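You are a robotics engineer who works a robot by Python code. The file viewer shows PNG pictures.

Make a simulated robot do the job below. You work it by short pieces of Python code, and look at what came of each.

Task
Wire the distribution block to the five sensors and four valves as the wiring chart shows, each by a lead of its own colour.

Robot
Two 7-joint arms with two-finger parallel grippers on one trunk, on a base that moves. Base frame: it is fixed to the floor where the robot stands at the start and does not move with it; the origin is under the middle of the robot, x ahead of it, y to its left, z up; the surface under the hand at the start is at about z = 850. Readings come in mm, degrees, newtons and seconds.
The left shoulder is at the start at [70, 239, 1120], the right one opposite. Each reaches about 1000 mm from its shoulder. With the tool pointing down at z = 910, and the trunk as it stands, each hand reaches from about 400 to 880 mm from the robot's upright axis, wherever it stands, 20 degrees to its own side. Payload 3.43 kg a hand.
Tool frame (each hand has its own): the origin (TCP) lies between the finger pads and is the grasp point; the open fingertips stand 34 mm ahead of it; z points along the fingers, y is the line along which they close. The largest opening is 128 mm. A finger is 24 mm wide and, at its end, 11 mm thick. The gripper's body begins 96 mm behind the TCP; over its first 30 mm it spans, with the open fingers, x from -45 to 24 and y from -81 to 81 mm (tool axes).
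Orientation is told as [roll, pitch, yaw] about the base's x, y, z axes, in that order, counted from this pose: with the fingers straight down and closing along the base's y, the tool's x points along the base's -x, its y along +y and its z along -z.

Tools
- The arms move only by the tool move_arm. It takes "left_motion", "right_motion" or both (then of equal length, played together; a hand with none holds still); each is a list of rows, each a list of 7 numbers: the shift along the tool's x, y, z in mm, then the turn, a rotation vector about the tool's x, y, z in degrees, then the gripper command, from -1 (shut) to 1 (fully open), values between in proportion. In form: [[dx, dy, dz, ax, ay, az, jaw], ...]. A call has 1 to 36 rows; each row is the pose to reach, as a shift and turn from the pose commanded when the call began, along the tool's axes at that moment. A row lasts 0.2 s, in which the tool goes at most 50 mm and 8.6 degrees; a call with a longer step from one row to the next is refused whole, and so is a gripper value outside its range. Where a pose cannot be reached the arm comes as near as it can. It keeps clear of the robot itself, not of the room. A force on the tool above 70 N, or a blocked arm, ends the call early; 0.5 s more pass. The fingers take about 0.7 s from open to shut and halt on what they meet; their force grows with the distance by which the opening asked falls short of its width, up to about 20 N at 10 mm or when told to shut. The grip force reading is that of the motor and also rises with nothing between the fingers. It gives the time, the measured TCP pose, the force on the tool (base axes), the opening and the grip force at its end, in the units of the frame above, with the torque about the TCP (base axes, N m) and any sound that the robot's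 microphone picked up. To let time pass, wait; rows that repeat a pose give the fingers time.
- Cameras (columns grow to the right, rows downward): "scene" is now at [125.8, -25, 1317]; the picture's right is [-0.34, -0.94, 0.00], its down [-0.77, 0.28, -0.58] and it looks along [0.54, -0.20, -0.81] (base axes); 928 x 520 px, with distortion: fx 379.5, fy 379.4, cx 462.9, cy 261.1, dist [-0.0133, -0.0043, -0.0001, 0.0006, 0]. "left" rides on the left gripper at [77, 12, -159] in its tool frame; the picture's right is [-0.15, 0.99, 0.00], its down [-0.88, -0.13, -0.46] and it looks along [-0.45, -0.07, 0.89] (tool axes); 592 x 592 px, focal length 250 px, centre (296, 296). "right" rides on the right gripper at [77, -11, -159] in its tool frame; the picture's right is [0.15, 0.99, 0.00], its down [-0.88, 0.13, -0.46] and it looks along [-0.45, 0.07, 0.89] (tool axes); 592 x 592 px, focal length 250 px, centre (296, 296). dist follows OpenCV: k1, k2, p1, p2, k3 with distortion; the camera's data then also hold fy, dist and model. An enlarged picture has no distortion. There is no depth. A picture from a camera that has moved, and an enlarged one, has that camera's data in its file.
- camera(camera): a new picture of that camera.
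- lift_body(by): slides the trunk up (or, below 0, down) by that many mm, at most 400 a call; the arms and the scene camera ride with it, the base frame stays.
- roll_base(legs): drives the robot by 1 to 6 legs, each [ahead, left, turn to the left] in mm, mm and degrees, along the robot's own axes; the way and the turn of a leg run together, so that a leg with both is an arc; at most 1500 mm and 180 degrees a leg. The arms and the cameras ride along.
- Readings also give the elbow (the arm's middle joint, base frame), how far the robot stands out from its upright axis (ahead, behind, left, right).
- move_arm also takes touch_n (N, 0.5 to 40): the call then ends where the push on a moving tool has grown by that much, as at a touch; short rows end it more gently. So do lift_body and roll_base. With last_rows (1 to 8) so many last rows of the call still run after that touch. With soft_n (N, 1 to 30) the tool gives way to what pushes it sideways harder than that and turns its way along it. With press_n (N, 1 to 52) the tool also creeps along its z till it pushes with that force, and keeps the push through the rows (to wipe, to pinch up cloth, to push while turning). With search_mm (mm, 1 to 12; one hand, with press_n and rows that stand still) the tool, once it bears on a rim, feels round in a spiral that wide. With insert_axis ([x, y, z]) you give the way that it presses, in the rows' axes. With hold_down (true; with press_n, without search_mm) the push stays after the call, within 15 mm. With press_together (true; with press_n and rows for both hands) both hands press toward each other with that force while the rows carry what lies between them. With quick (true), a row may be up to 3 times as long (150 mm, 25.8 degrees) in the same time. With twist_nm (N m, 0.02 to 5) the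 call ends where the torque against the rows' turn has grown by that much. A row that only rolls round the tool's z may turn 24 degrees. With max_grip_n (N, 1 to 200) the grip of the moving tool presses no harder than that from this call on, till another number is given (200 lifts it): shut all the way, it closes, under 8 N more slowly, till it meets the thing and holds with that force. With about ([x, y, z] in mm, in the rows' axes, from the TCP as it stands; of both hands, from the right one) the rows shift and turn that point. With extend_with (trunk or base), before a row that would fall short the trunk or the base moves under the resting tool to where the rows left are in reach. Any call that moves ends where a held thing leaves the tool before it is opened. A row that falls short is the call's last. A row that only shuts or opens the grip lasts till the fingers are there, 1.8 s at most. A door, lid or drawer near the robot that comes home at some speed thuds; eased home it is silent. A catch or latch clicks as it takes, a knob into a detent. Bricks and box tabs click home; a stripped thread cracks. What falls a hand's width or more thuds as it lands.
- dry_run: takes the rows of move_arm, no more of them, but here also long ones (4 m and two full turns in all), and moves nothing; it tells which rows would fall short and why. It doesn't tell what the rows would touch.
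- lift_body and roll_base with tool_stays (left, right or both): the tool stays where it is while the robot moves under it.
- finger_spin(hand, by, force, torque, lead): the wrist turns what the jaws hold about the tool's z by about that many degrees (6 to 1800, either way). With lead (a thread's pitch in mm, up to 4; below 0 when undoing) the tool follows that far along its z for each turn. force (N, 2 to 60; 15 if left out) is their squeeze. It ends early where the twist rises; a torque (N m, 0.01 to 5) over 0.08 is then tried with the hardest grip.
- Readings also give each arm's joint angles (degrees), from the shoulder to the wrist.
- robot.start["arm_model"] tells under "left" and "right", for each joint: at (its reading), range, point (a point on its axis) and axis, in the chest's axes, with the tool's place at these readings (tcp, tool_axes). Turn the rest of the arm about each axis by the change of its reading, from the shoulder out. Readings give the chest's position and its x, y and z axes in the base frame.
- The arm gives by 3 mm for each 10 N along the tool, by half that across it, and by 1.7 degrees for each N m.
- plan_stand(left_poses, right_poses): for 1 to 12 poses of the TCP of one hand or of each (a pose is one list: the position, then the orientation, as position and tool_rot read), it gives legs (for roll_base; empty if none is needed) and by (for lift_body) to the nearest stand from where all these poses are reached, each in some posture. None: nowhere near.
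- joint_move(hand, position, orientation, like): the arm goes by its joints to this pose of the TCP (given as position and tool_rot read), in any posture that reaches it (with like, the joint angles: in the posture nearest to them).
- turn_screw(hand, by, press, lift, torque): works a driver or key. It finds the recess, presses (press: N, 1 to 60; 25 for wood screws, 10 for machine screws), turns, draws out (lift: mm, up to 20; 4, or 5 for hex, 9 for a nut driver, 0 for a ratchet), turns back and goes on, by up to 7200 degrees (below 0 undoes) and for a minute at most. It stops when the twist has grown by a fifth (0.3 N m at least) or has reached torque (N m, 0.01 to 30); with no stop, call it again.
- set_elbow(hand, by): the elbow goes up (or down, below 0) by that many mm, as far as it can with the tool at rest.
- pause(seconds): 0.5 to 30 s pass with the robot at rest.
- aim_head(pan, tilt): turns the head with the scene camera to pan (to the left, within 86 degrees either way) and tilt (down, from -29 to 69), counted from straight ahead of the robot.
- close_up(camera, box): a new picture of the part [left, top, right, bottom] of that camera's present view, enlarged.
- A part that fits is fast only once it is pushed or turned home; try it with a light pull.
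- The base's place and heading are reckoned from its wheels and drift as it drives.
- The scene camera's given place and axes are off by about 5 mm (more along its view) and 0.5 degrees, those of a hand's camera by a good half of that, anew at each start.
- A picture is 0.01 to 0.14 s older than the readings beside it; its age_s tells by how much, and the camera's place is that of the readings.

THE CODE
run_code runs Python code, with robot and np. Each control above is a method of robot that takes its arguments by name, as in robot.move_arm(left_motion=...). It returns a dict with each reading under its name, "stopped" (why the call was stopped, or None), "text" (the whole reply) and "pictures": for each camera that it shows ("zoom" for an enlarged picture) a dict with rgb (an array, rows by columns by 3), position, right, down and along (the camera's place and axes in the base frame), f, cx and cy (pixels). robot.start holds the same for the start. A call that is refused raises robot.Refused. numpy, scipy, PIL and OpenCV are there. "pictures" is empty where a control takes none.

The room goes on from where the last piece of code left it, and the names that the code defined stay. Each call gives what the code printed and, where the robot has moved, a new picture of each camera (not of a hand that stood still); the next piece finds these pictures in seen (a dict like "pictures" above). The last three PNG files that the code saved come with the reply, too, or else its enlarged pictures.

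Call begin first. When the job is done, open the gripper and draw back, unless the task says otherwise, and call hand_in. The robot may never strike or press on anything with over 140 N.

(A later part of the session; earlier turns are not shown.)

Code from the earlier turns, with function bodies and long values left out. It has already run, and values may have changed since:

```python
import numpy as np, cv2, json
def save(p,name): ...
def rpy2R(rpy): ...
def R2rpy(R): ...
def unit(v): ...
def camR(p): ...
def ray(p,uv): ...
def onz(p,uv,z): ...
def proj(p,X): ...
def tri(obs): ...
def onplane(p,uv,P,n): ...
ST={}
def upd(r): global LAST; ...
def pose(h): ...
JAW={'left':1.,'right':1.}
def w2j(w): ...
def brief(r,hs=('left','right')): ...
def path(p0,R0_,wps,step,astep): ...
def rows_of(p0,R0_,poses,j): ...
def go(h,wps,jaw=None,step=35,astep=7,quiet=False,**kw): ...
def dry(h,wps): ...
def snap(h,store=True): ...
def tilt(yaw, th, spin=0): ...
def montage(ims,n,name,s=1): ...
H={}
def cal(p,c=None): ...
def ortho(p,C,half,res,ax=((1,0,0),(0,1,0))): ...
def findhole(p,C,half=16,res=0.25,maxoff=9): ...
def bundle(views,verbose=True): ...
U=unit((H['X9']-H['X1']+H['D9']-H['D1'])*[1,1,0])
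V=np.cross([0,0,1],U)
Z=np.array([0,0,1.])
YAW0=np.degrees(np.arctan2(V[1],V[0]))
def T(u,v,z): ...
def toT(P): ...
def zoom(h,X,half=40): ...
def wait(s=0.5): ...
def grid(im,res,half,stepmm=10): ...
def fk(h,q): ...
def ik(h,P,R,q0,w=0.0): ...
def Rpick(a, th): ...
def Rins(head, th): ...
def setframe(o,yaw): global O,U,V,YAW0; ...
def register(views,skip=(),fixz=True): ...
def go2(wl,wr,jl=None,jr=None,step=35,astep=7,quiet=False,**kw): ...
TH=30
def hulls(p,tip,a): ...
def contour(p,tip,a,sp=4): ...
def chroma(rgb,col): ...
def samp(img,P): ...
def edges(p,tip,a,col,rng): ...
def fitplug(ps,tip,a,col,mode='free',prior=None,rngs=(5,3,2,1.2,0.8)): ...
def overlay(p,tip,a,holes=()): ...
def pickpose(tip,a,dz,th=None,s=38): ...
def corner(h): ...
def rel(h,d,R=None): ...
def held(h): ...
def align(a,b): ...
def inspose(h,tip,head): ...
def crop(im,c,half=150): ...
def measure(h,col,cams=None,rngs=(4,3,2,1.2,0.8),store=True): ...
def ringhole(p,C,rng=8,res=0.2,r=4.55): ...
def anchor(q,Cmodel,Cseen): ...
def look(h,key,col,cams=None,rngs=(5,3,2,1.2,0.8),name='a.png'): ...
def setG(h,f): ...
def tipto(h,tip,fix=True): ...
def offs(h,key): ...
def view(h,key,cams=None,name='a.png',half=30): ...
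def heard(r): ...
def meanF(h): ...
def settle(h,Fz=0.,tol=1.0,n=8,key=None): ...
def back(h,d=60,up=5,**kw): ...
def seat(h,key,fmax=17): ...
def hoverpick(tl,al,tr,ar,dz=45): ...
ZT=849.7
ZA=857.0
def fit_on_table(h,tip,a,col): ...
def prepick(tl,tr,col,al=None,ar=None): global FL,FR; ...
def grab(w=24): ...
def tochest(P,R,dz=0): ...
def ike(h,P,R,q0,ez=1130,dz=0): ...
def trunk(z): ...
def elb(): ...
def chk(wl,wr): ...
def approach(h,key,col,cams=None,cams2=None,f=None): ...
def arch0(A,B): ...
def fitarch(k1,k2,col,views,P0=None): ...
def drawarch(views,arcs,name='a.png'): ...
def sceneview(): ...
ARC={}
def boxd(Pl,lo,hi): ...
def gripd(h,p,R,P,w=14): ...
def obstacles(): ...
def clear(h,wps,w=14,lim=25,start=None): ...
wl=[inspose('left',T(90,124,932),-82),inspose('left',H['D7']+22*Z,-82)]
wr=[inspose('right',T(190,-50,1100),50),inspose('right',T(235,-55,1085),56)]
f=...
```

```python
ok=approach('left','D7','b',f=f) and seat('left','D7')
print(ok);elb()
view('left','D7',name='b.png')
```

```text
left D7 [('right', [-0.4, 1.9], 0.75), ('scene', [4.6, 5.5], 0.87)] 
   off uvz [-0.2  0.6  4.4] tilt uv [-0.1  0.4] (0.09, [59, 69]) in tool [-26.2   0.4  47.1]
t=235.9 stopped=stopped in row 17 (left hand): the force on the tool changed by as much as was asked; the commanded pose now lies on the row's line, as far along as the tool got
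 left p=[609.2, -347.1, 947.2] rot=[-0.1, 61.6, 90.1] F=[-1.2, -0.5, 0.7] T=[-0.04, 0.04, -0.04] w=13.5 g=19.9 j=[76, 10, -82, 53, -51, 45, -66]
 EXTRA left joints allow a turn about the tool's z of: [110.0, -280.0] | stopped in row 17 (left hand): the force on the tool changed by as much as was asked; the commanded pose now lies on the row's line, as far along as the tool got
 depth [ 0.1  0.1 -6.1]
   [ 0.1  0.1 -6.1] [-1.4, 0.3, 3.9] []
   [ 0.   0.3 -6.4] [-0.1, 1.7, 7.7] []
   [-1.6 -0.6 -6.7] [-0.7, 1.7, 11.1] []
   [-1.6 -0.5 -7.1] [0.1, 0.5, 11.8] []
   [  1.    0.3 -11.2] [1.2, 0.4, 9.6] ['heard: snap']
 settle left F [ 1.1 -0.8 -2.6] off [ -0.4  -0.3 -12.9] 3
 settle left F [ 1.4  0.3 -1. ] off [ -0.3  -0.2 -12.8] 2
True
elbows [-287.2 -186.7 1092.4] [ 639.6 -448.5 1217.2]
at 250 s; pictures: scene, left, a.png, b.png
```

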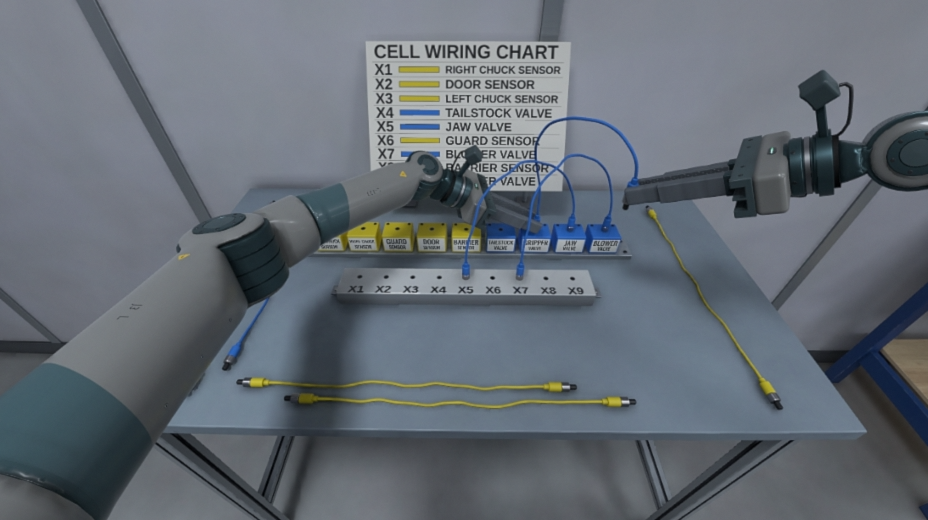

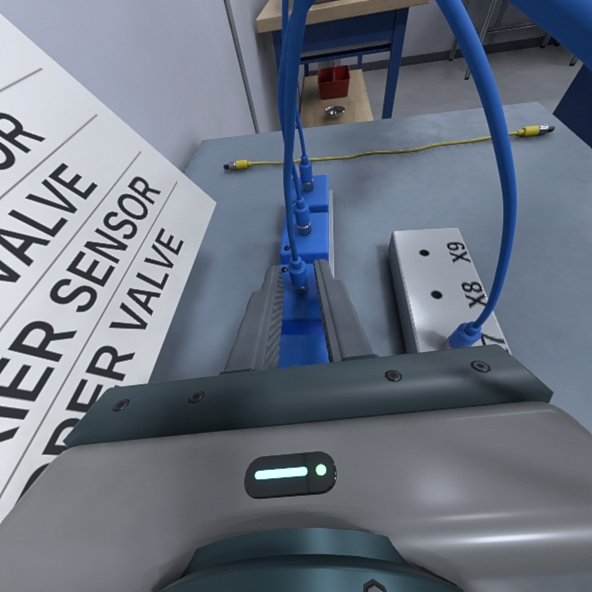

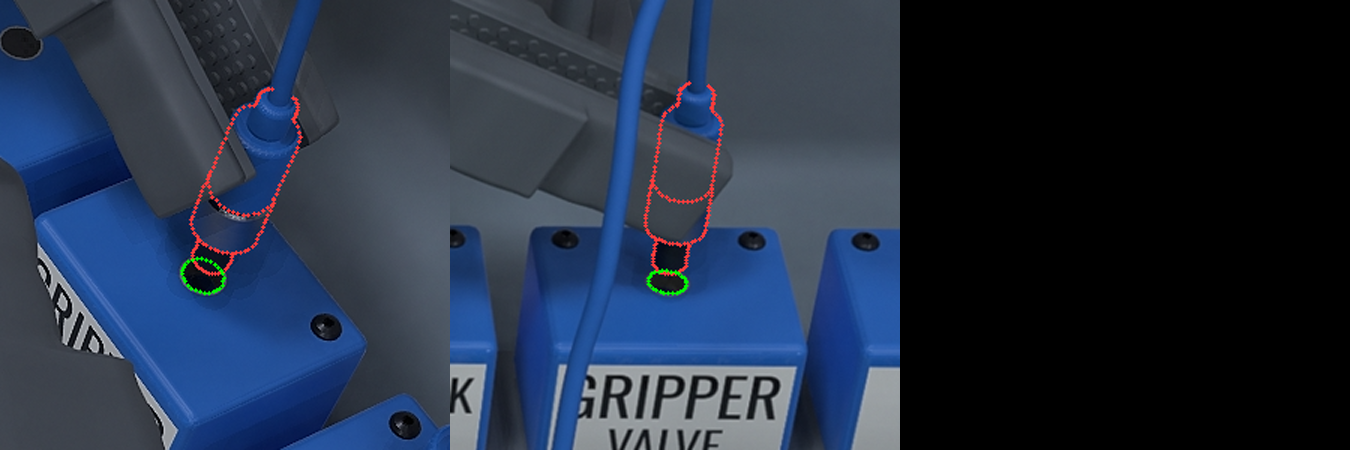

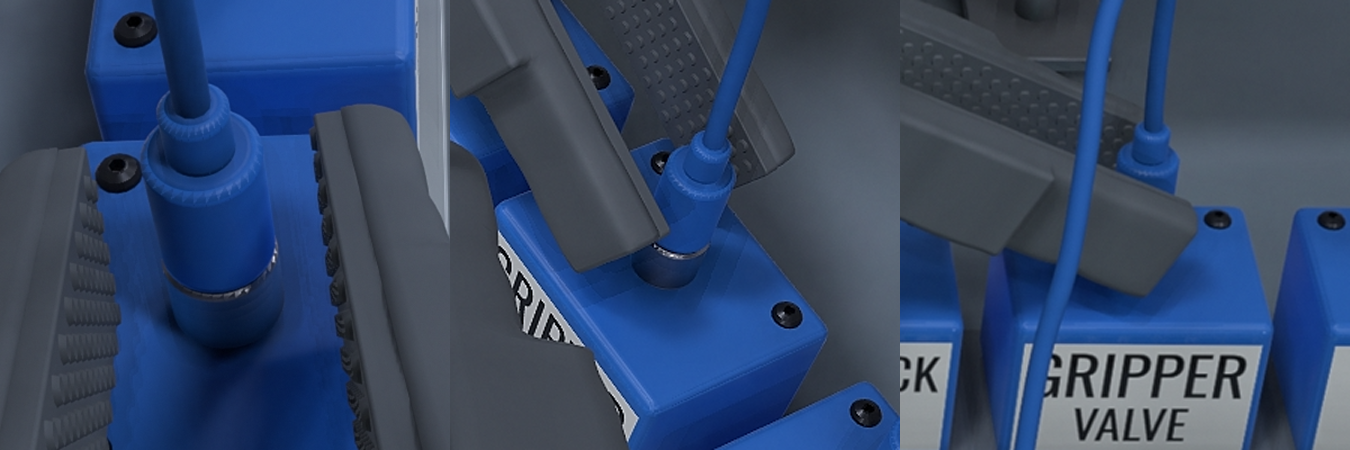

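```python
p,R=pose('left')
go('left',[(p-40*U+12*Z,R),(p-170*U+30*Z,R)],step=8,touch_n=5)
wr=[inspose('right',T(225,-35,980),42),inspose('right',H['X9']+22*Z,40)]
clear('right',wr);print(dry('right',wr))
go('right',wr,step=15);wait();elb()
f=look('right','X9','b')
```

```text
t=257.9 stopped=None
 left p=[630.2, -178.2, 970.1] rot=[-0.1, 61.3, 90.2] F=[0.1, 0.4, 0.2] T=[0.01, -0.01, 0.0] w=26.8 g=0.1 j=[76, 27, -78, 61, -49, 54, -69]
 EXTRA left joints allow a turn about the tool's z of: [110.0, -280.0]
clear right {}
every row is in reach
t=261.2 stopped=None
 right p=[457.2, -435.3, 950.1] rot=[-0.1, 60.5, -147.6] F=[-0.8, 0.6, 0.0] T=[-0.01, 0.02, 0.02] w=13.5 g=20.0 j=[74, 65, -90, 119, -139, 24, 40]
 EXTRA right joints allow a turn about the tool's z of: [220.0, -240.0]
elbows [-411.9 -217.9 1102.2] [ 612.6 -398.9 1134.1]
right X9 [('right', [-0.6, 2.3], 0.97), ('left', [-4.8, 2.2], 0.98), ('scene', [4.1, 2.9], 1.0)] 
   off uvz [ 0.  -0.4 23.6] tilt uv [-0.  -0.2] (0.11, [93, 81, 58]) in tool [-24.3  -1.2  45.2]
at 262 s; pictures: scene, right, left, a.png
```

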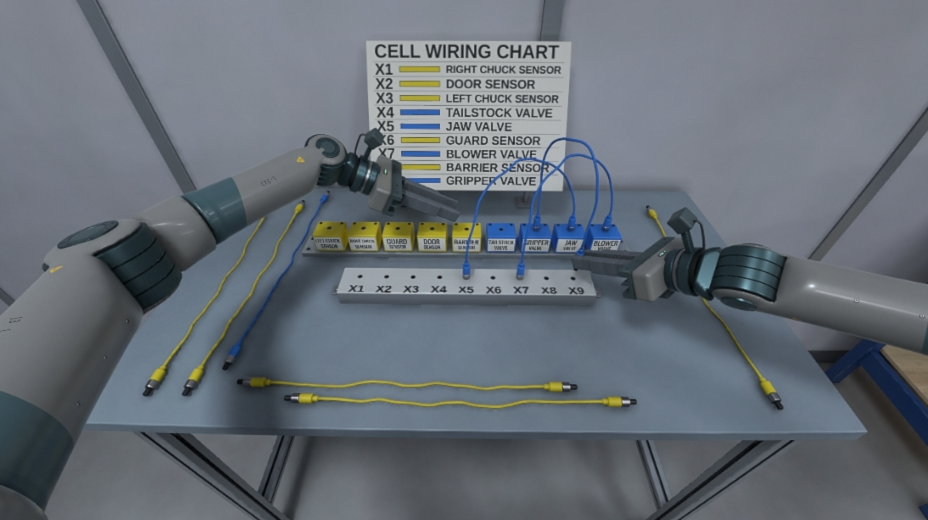

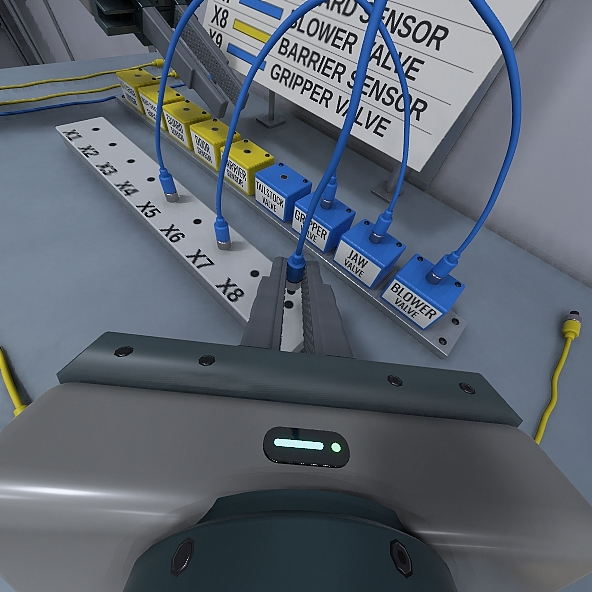

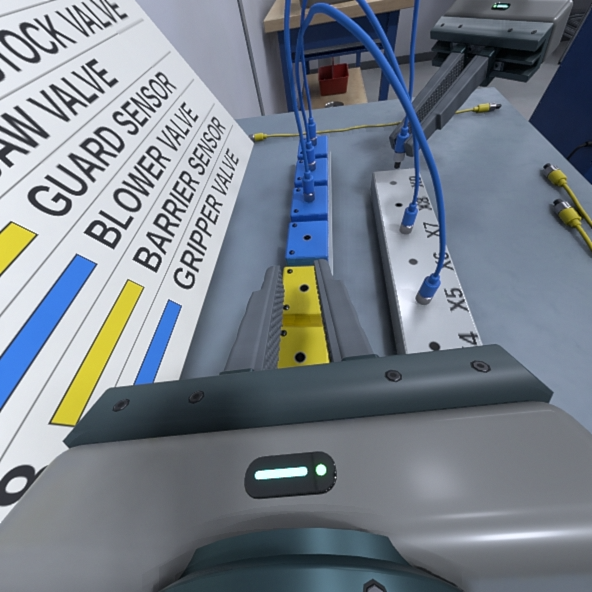

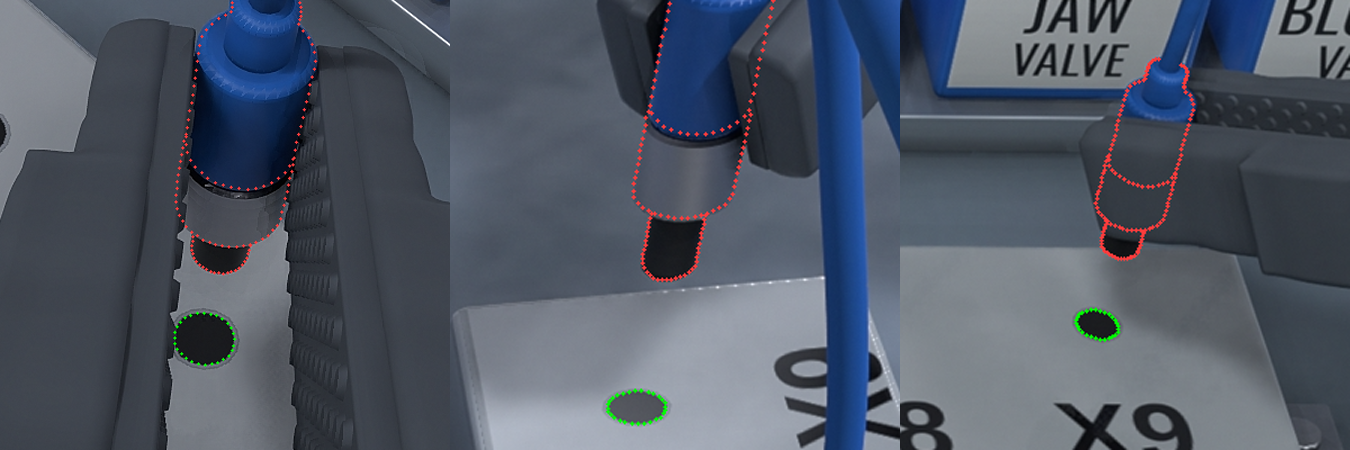

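```python
ok=approach('right','X9','b',f=f) and seat('right','X9')
print(ok);elb()
view('right','X9',name='b.png')
if ok:
    back('right',80,25);wait()
    vs=[cal(snap('left',False)),cal(snap('right',False)),sceneview()]
    ARC['L5']=fitarch('X5','D8','b',vs,ARC['L5']);ARC['L7']=fitarch('X7','D9','b',vs,ARC['L7']);ARC['L9']=fitarch('X9','D7','b',vs)
    drawarch(vs,ARC.values())
    for k,P in ARC.items(): print(k,[np.round(toT(p)).astype(int).tolist() for p in P[::6]])
```

```text
right X9 [('left', [3.8, -0.3], 0.67), ('scene', [4.0, 3.0], 0.78)] 
   off uvz [-0.5  0.1  4.8] tilt uv [-0.1 -0.1] (0.13, [28, 50]) in tool [-24.7  -0.3  46.3]
t=267.9 stopped=stopped in row 16 (right hand): the force on the tool changed by as much as was asked; the commanded pose now lies on the row's line, as far along as the tool got
 right p=[455.0, -435.3, 920.4] rot=[-0.3, 60.8, -147.6] F=[-0.4, 0.8, 1.2] T=[0.09, 0.0, -0.01] w=13.5 g=20.1 j=[70, 64, -90, 117, -144, 22, 42]
 EXTRA right joints allow a turn about the tool's z of: [220.0, -240.0] | stopped in row 16 (right hand): the force on the tool changed by as much as was asked; the commanded pose now lies on the row's line, as far along as the tool got
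 depth [ 0.3 -1.5 -6.5]
   [ 0.2 -1.6 -6.6] [0.6, 1.4, 3.9] []
   [-1.  -0.5 -7.9] [1.0, -0.5, 7.8] []
   [-1.1 -0.5 -7.4] [-0.1, 1.3, 10.8] []
   [ -0.8   0.4 -12. ] [0.2, 0.4, 8.5] ['heard: snap']
 settle right F [-0.   0.3 -3.1] off [ -0.4  -0.7 -10.8] 2
 settle right F [-0.5 -0.4  1. ] off [ -0.2  -0.7 -10.9] 2
True
elbows [-410.5 -217.1 1106.3] [ 605.  -395.6 1115.3]
L5 [[0, 0, 923], [4, 8, 965], [12, 24, 1007], [26, 45, 1042], [54, 68, 1068], [88, 92, 1083], [128, 110, 1079], [168, 119, 1057], [197, 128, 1023], [216, 126, 982]]
L7 [[104, 0, 923], [107, 7, 964], [111, 22, 1005], [120, 41, 1043], [143, 66, 1073], [177, 90, 1091], [218, 105, 1088], [256, 111, 1063], [280, 121, 1026], [292, 124, 983]]
L9 [[208, 0, 923], [213, 3, 965], [231, 11, 1008], [242, 21, 1051], [233, 33, 1090], [221, 72, 1111], [202, 111, 1102], [176, 129, 1069], [158, 131, 1028], [149, 125, 984]]
at 282 s; pictures: scene, right, b.png, a.png
```

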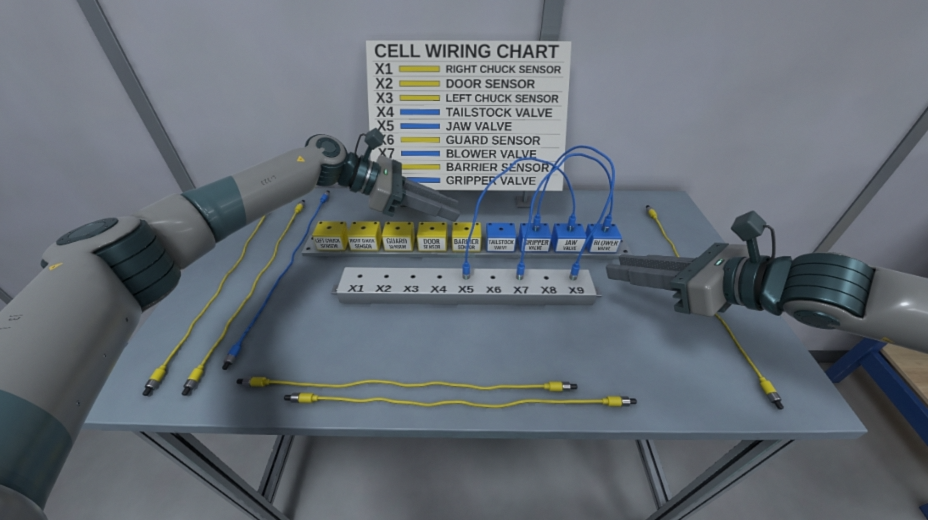

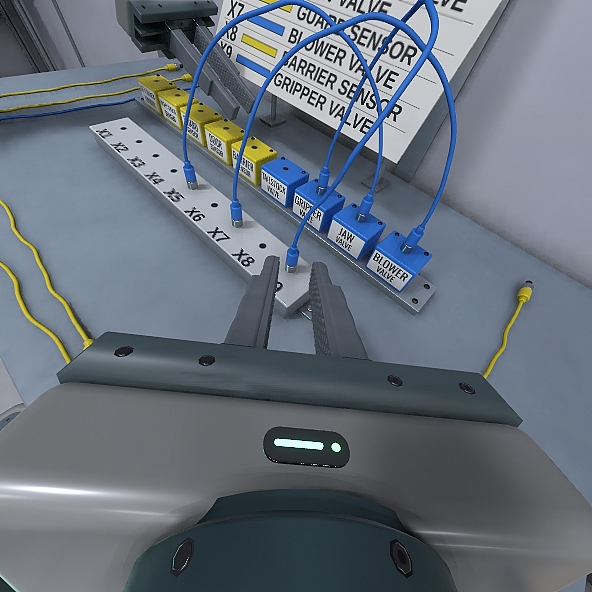

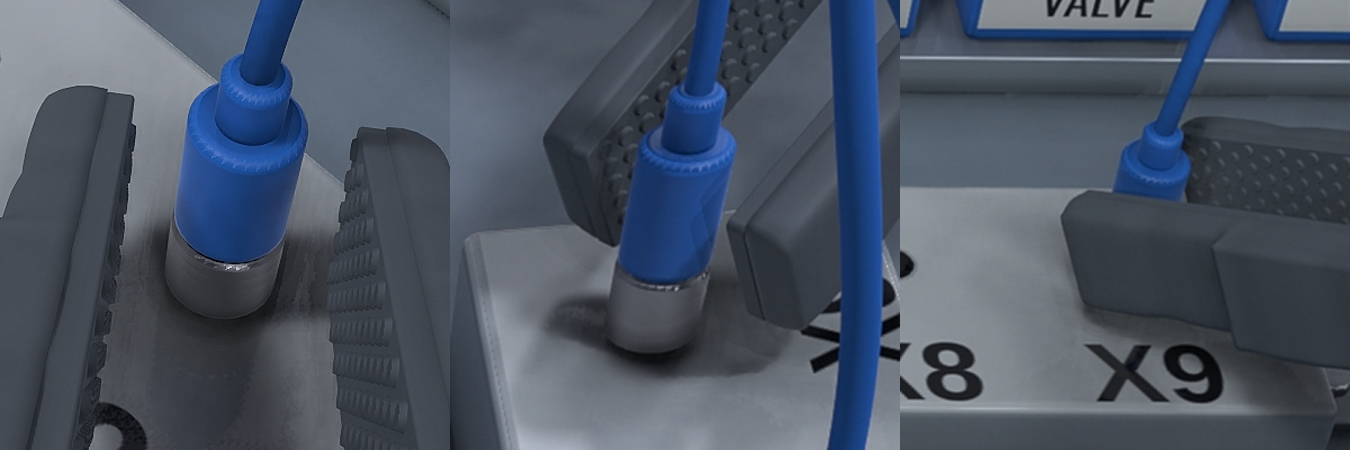

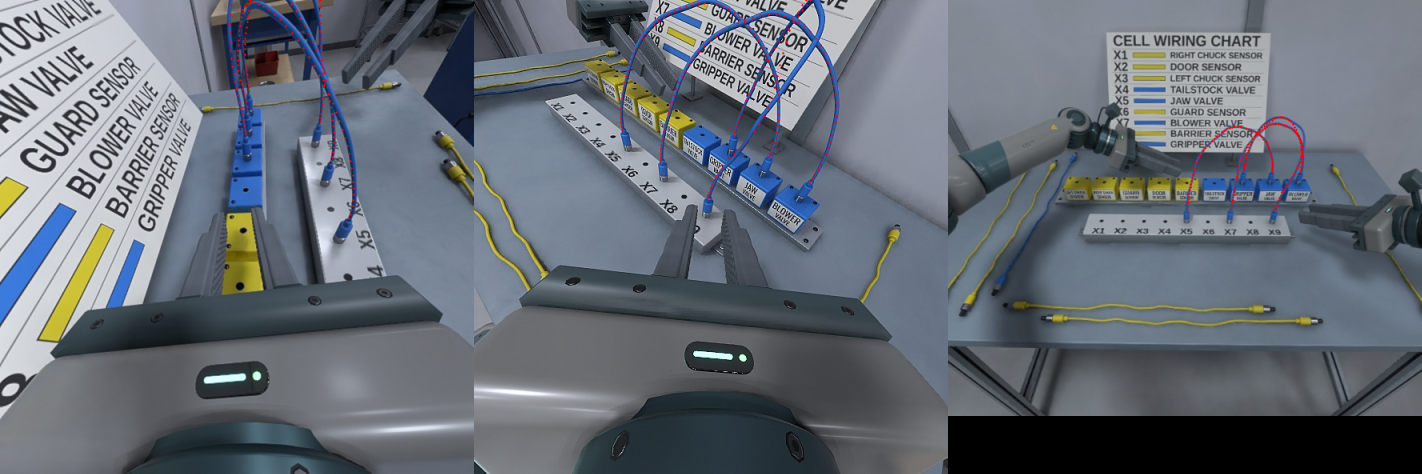

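```python
go('right',(T(430,-100,1030),pose('right')[1]),quiet=True)
p,R=pose('left')
wl=[(T(-150,60,1020),R),(T(-330,-120,1020),tilt(YAW0,0)),(T(-397,-150,925),tilt(YAW0,0))]
clear('left',wl,30);print(dry('left',wl))
go('left',wl,jaw=w2j(30),astep=6);wait();elb()
FL,i1=fit_on_table('left',T(-395,-187,ZA),-V,'b');montage([i1],1,'a.png')
```

```text
clear left {}
every row is in reach
t=289.1 stopped=None
 left p=[410.7, 197.6, 924.1] rot=[0.1, 0.2, -7.6] F=[0.2, -0.2, 1.3] T=[-0.03, -0.02, 0.02] w=30.3 g=0.0 j=[85, 66, -89, 114, -93, 87, -132]
 EXTRA left joints allow a turn about the tool's z of: [40.0, -300.0]
elbows [-621.9 -400.9 1179.4] [ 666.6 -576.6 1193.5]
left table plug [-395.3 -194.8  857. ] dir -92.8 (0.13, [125]) 1.0
at 290 s; pictures: scene, right, left, a.png
```

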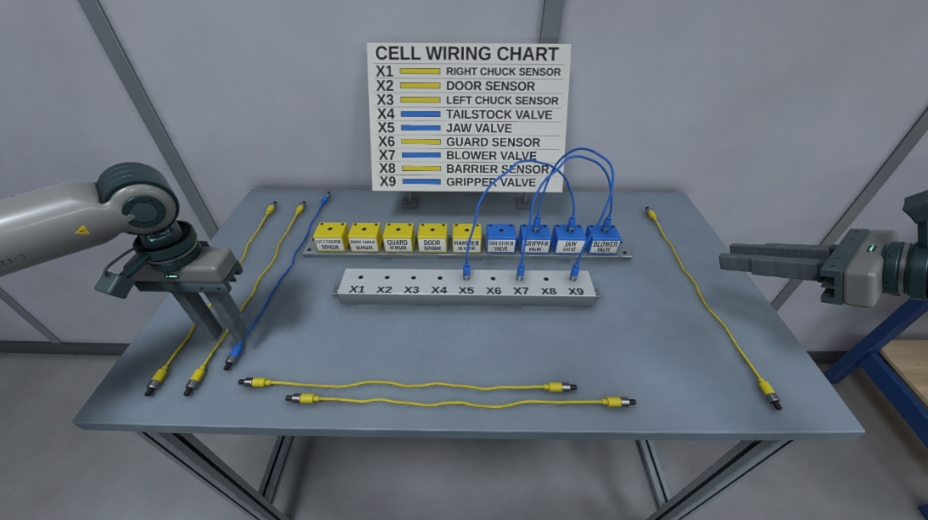

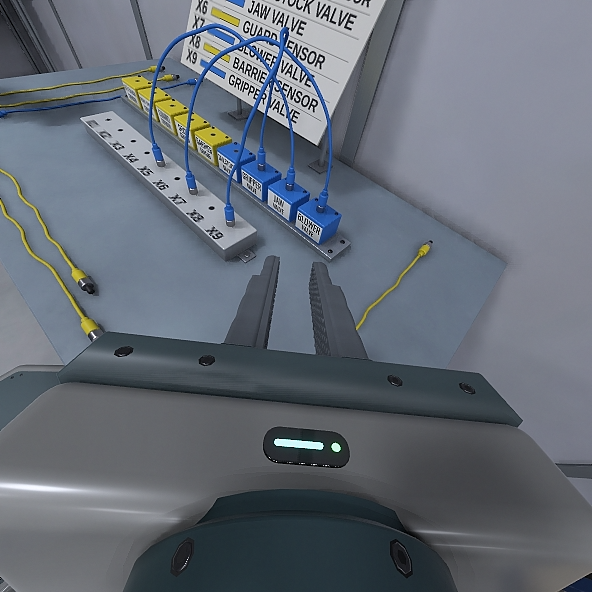

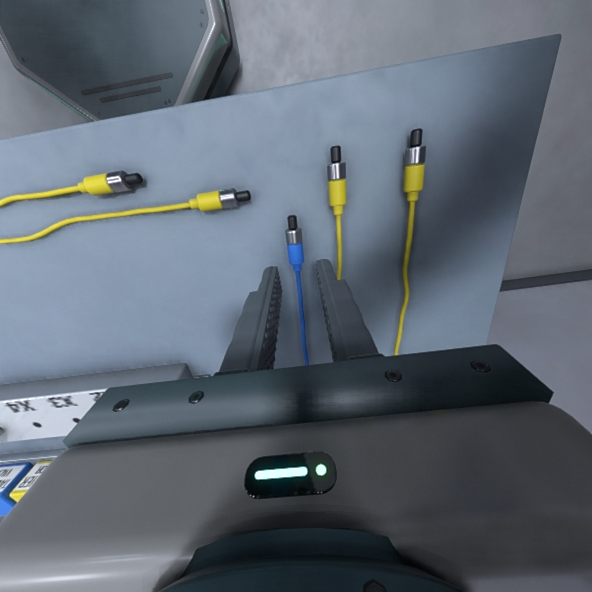

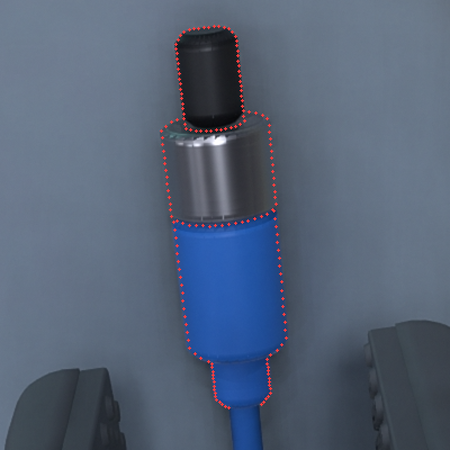

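```python
def flatpose(tip,a,dz,s=32):
    R=Rpick(-np.array(a),0);c=np.array(tip)-s*a;c[2]=ZT+dz+34
    return c,R
def grabflat(h,f,w=24):
    r=go(h,flatpose(*f[:2],7),jaw=w2j(w),step=8,quiet=True,touch_n=6)
    if r['stopped']: return False
    p0,Q0=pose(h);ps=path(p0,Q0,[flatpose(*f[:2],-4)],1.2,7)
    r=upd(robot.move_arm(**{h+'_motion':rows_of(p0,Q0,ps,JAW[h])},touch_n=2.5));wait()
    c=toT(pose(h)[0])-[0,0,34];print(h,'touch' if r['stopped'] else 'no touch',c)
    if c[2]>ZT+3: return False
    go(h,rel(h,[0,0,0.5]),quiet=True);go(h,rel(h,[0,0,0]),jaw=-1,quiet=True);wait();print(ST[h+'_width'])
    return 12<ST[h+'_width']<15.5
if grabflat('left',FL):
    R=pose('left')[1]
    go('left',[(T(-398,-163,920),R),(T(-402,-170,1080),R)],step=15)
    r=upd(robot.lift_body(by=200));brief(r)
    upd(robot.aim_head(pan=15,tilt=48))
```

```text
left touch [-394.  -163.2  850.4]
13.4
t=299.2 stopped=None
 left p=[392.2, 208.7, 1080.2] rot=[-0.3, 0.2, -10.5] F=[-0.8, 0.5, 0.2] T=[0.01, 0.03, 0.0] w=13.4 g=20.0 j=[98, 68, -80, 115, -80, 104, -134]
 EXTRA left joints allow a turn about the tool's z of: [30.0, -310.0]
t=302.4 stopped=None
 left p=[394.6, 206.2, 1279.1] rot=[-0.3, 0.2, -10.4] F=[1.0, -0.9, -0.1] T=[-0.02, 0.0, 0.01] w=13.4 g=20.3 j=[99, 68, -82, 115, -80, 104, -134]
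 right p=[354.3, -626.1, 1231.0] rot=[0.1, 60.1, -147.7] F=[-0.7, 0.2, -0.3] T=[0.01, 0.02, 0.04] w=26.5 g=0.0 j=[82, 92, -90, 116, -63, 27, -36]
at 304 s; pictures: scene, right, left
```

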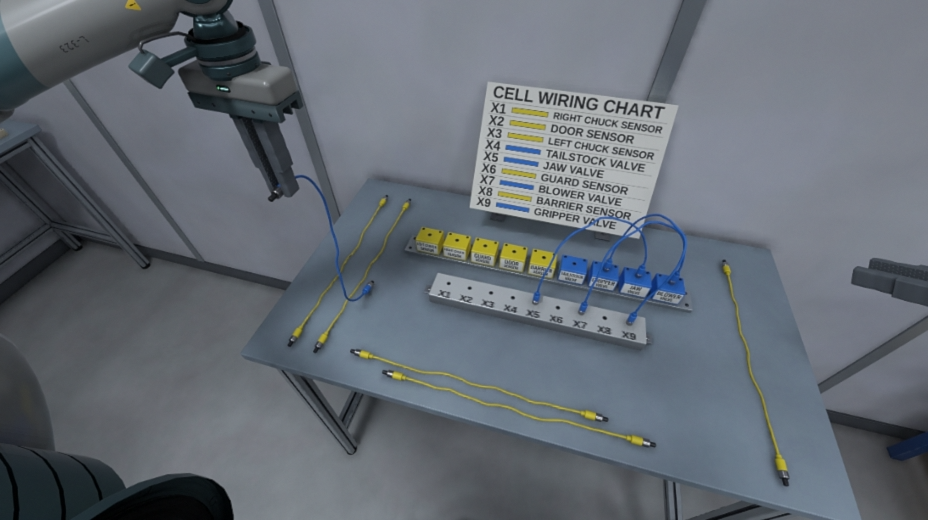

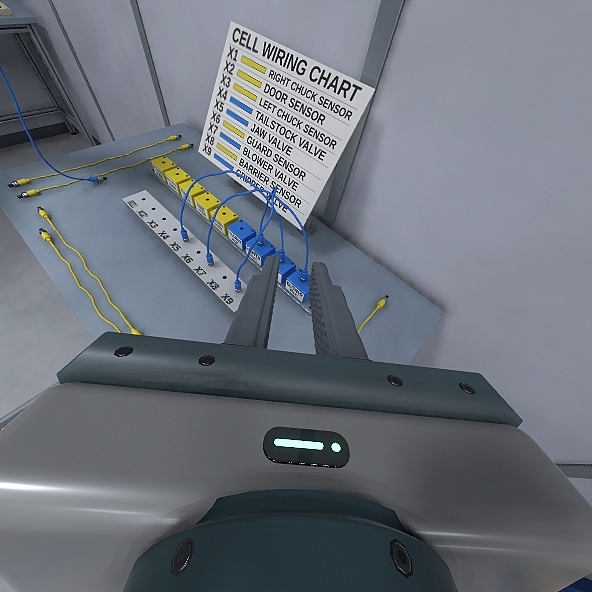

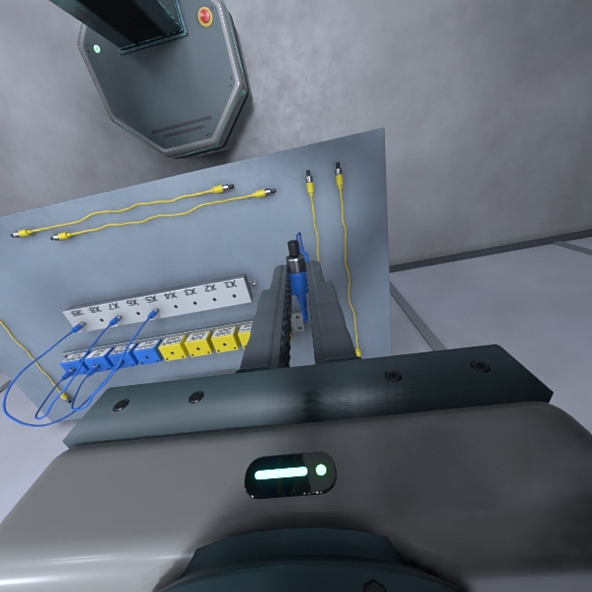

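```python
r=upd(robot.lift_body(by=60))
R=pose('left')[1]
wl=[(T(-400,-170,1385),R),(T(-260,-140,1385),Rpick(-U,0))]
print(dry('left',wl))
go('left',wl,step=12,astep=4);wait(1.5);elb()
```

```text
every row is in reach
t=316.2 stopped=None
 left p=[402.0, 64.2, 1382.7] rot=[0.0, -0.4, 82.2] F=[-1.0, 0.1, 0.0] T=[0.0, 0.0, -0.02] w=13.4 g=19.7 j=[107, 49, -87, 113, -73, 101, -25]
 EXTRA left joints allow a turn about the tool's z of: [150.0, -200.0]
elbows [-547.1 -314.4 1551.8] [ 667.1 -578.2 1456. ]
at 318 s; pictures: scene, right, left
```

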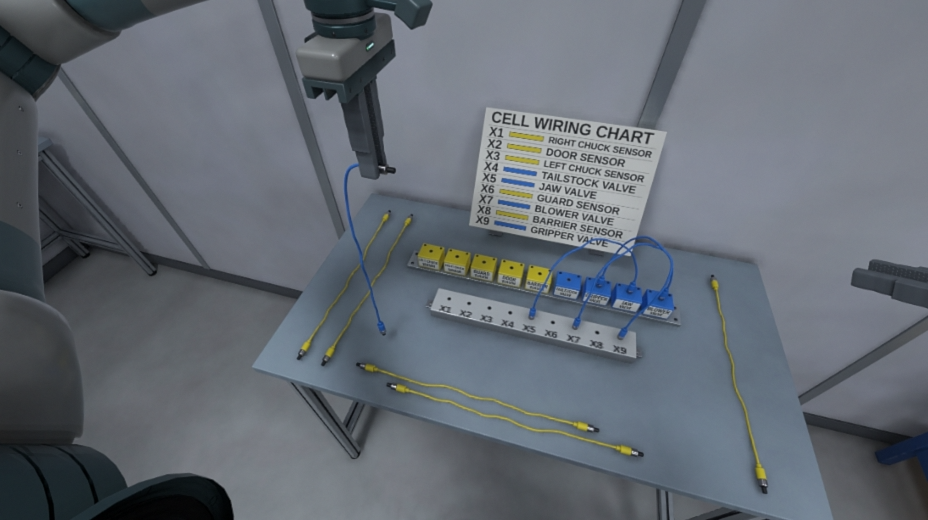

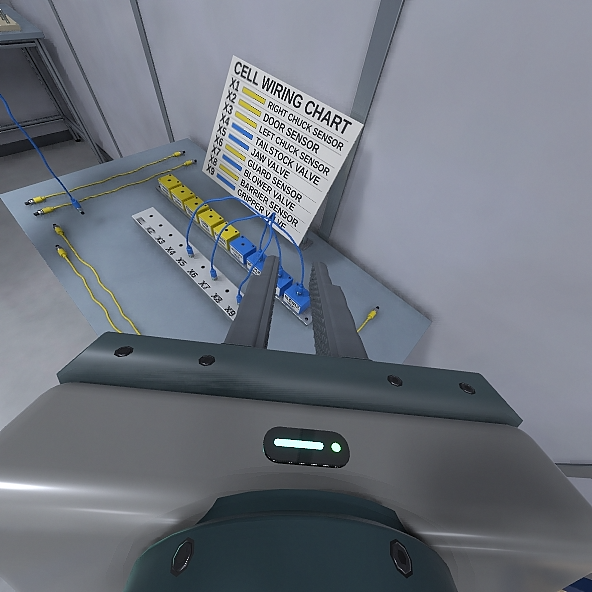

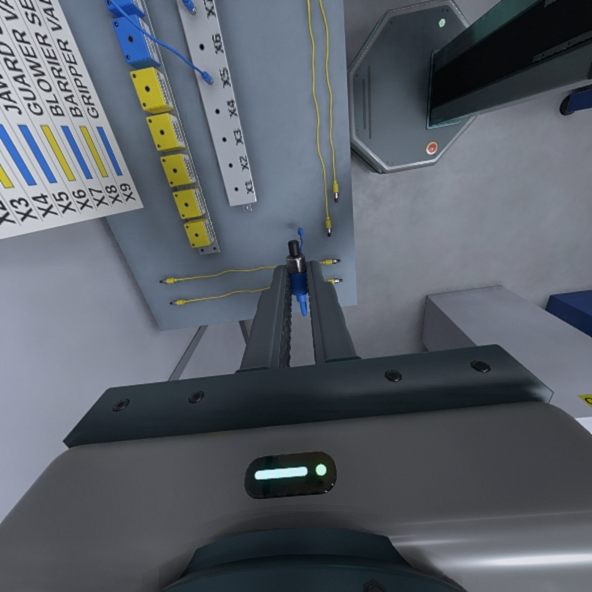

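```python
X,e=tri([(sceneview(),(384,335)),(cal(snap('right',False)),(83,214))]);print(toT(X),e)
R=Rpick(-U,0);dz=X[2]-ZT
go('left',[(T(-255,-135,1385-dz-3),R),(T(-200,-135,1385-dz-40),R),(T(-110,-135,1385-dz-90),R)],step=12)
r=upd(robot.lift_body(by=-100));
go('left',[(T(40,-135,1120),R)],step=15)
r=upd(robot.lift_body(by=-60))
go('left',[(T(130,-135,1040),R)],step=15)
r=upd(robot.lift_body(by=-100,tool_stays='left'));brief(r)
upd(robot.aim_head(pan=0,tilt=42));
```

```text
[-328.2 -141.7  885.6] [0.4, 0.4]
t=322.0 stopped=None
 left p=[389.6, -88.3, 1261.5] rot=[-0.1, 0.3, 82.2] F=[-0.7, 0.7, -0.3] T=[0.04, -0.02, 0.02] w=13.4 g=19.3 j=[97, 32, -92, 113, -85, 88, -9]
 EXTRA left joints allow a turn about the tool's z of: [160.0, -180.0]
t=326.8 stopped=None
 left p=[368.9, -234.8, 1119.4] rot=[0.0, 0.2, 82.8] F=[-0.8, 0.0, -0.4] T=[0.0, 0.05, 0.02] w=13.4 g=20.3 j=[93, 12, -93, 102, -88, 86, 0]
 EXTRA left joints allow a turn about the tool's z of: [170.0, -170.0]
t=331.0 stopped=None
 left p=[357.6, -324.8, 1041.0] rot=[0.1, -0.3, 82.3] F=[0.2, 0.4, -1.4] T=[-0.01, 0.03, -0.01] w=13.4 g=19.8 j=[91, 0, -95, 89, -89, 85, -1]
 EXTRA left joints allow a turn about the tool's z of: [170.0, -170.0]
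t=333.1 stopped=None
 left p=[358.3, -325.1, 1040.6] rot=[0.0, -0.3, 82.3] F=[0.4, 0.5, -0.5] T=[0.01, 0.01, -0.01] w=13.4 g=20.4 j=[99, 0, -89, 88, -81, 91, -2]
 right p=[354.2, -624.8, 1032.3] rot=[0.1, 60.1, -147.6] F=[0.2, 0.3, -0.2] T=[0.04, -0.01, -0.02] w=26.5 g=0.0 j=[89, 92, -96, 116, -64, 27, -35]
at 334 s; pictures: scene, right, left
```

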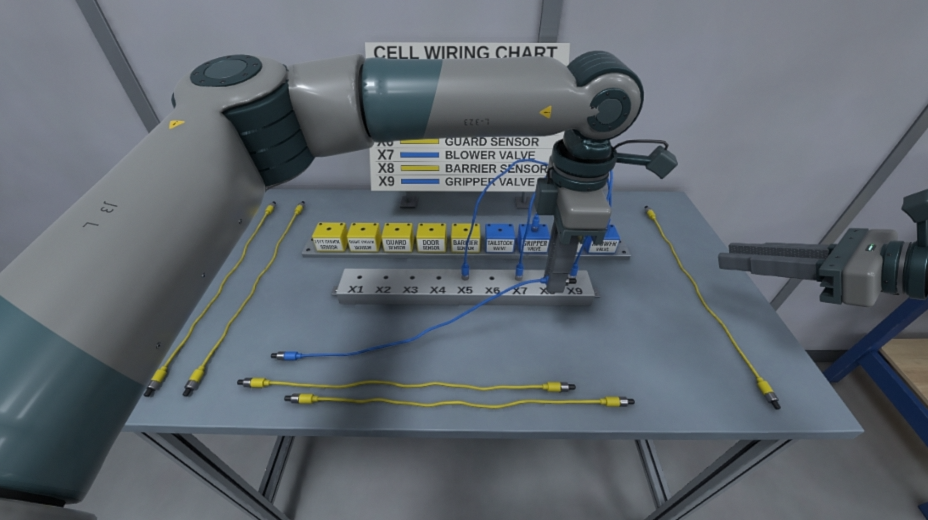

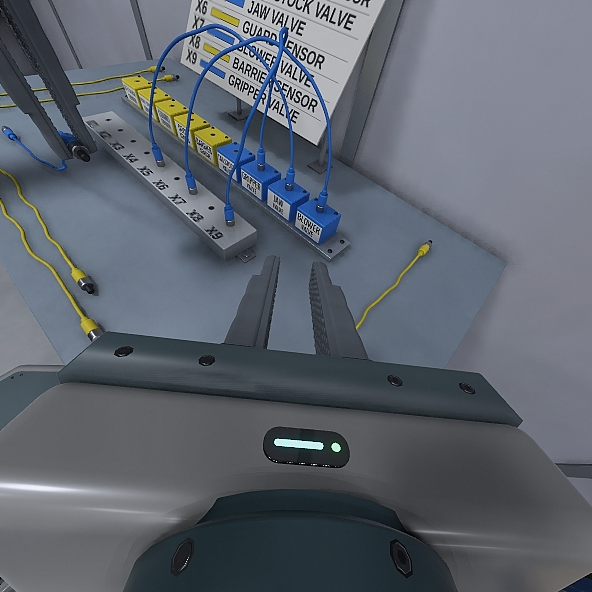

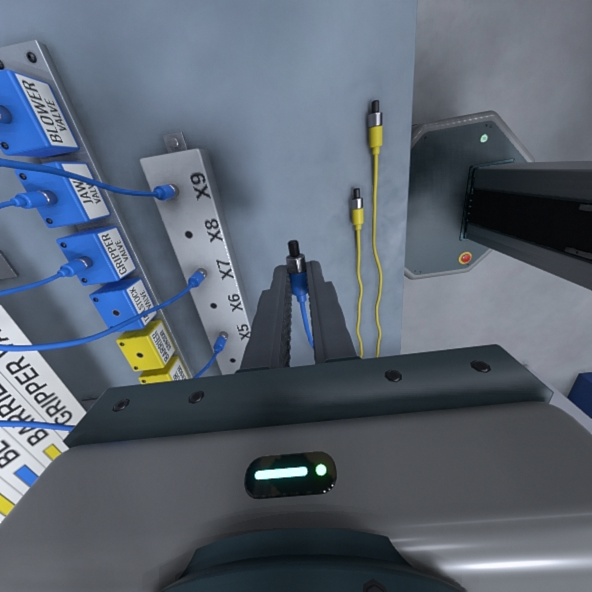

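```python
go('left',[(T(180,-140,950),R),(T(215,-140,895),R)],step=15)
go('left',(T(217,-140,880),R),step=1.2,touch_n=2.5)
go('left',rel('left',[0,0,0.5]),jaw=w2j(30),quiet=True);wait()
go('left',[rel('left',[0,0,70])],step=15,quiet=True)
wl=[(T(-220,-150,980),Rpick(-U,TH))];wr=[(T(260,-145,990),Rpick(U,TH))]
clear('left',wl,30);clear('right',wr,30)
go('left',wl,astep=6,quiet=True)
print(dry('right',wr));go('right',wr,jaw=w2j(30),astep=6);wait()
```

```text
t=337.1 stopped=None
 left p=[339.8, -409.3, 894.8] rot=[-0.1, 0.1, 82.2] F=[-0.7, 0.2, -0.1] T=[0.0, 0.02, 0.0] w=13.4 g=19.8 j=[88, -12, -97, 76, -91, 82, -2]
 EXTRA left joints allow a turn about the tool's z of: [160.0, -170.0]
t=340.0 stopped=stopped in row 12 (left hand): the force on the tool changed by as much as was asked; the commanded pose now lies on the row's line, as far along as the tool got
 left p=[341.0, -409.5, 884.8] rot=[0.3, 0.0, 82.7] F=[0.0, 0.0, -0.4] T=[0.02, -0.03, 0.02] w=13.4 g=20.3 j=[87, -12, -98, 75, -91, 82, -2]
 EXTRA left joints allow a turn about the tool's z of: [160.0, -190.0] | stopped in row 12 (left hand): the force on the tool changed by as much as was asked; the commanded pose now lies on the row's line, as far along as the tool got
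clear left {}
clear right {}
every row is in reach
t=349.7 stopped=None
 right p=[330.8, -450.0, 991.1] rot=[-0.2, -30.2, -97.5] F=[0.5, -0.3, -0.2] T=[0.03, 0.0, 0.02] w=29.5 g=0.1 j=[108, 34, -113, 117, -88, 102, -10]
 EXTRA right joints allow a turn about the tool's z of: [180.0, -160.0]
at 350 s; pictures: scene, right, left
```

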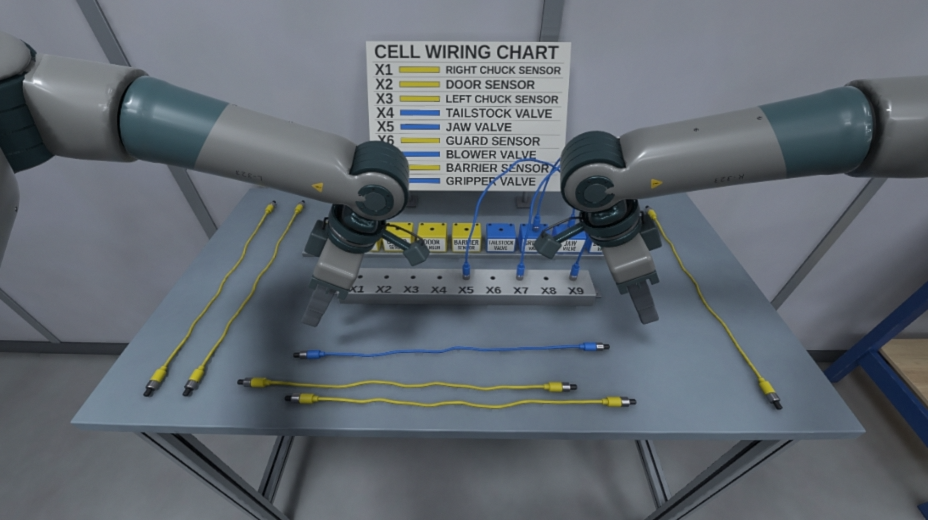

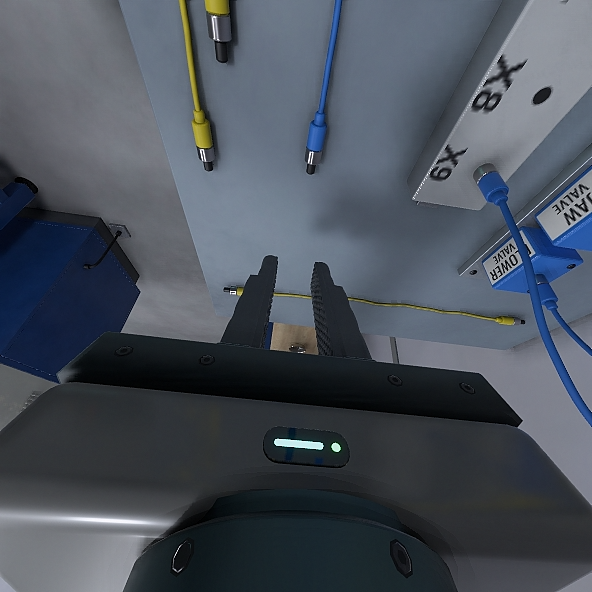

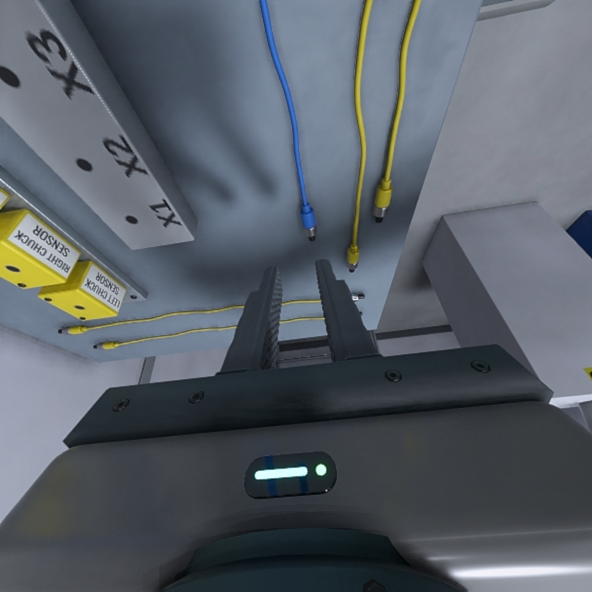

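```python
pl,pr_=cal(snap('left',False)),cal(snap('right',False))
tl=onz(pl,(312,238),ZA);tr=onz(pr_,(310,171),ZA);print(toT(tl),toT(tr))
prepick(tl,tr,'b')
```

```text
[-287.6 -164.4  857. ] [ 245.1 -139.1  857. ]
t=352.2 stopped=None
 left p=[373.6, 45.5, 915.7] rot=[-0.1, -30.0, 82.2] F=[0.0, 0.2, 0.8] T=[0.05, -0.02, -0.02] w=29.5 g=0.1 j=[102, 29, -119, 119, -93, 95, -3]
 right p=[344.7, -392.1, 916.3] rot=[0.1, -30.0, -97.6] F=[-0.6, -0.7, -1.2] T=[0.01, 0.0, 0.0] w=29.5 g=0.1 j=[99, 25, -114, 112, -92, 98, -4]
 EXTRA left joints allow a turn about the tool's z of: [160.0, -170.0] | right joints allow a turn about the tool's z of: [170.0, -160.0]
left table plug [-289.8 -163.3  857. ] dir -176.7 (0.15, [96]) 1.0
right table plug [ 246.5 -137.   857. ] dir 0.2 (0.12, [98]) 0.96
at 353 s; pictures: scene, right, left, a.png
```

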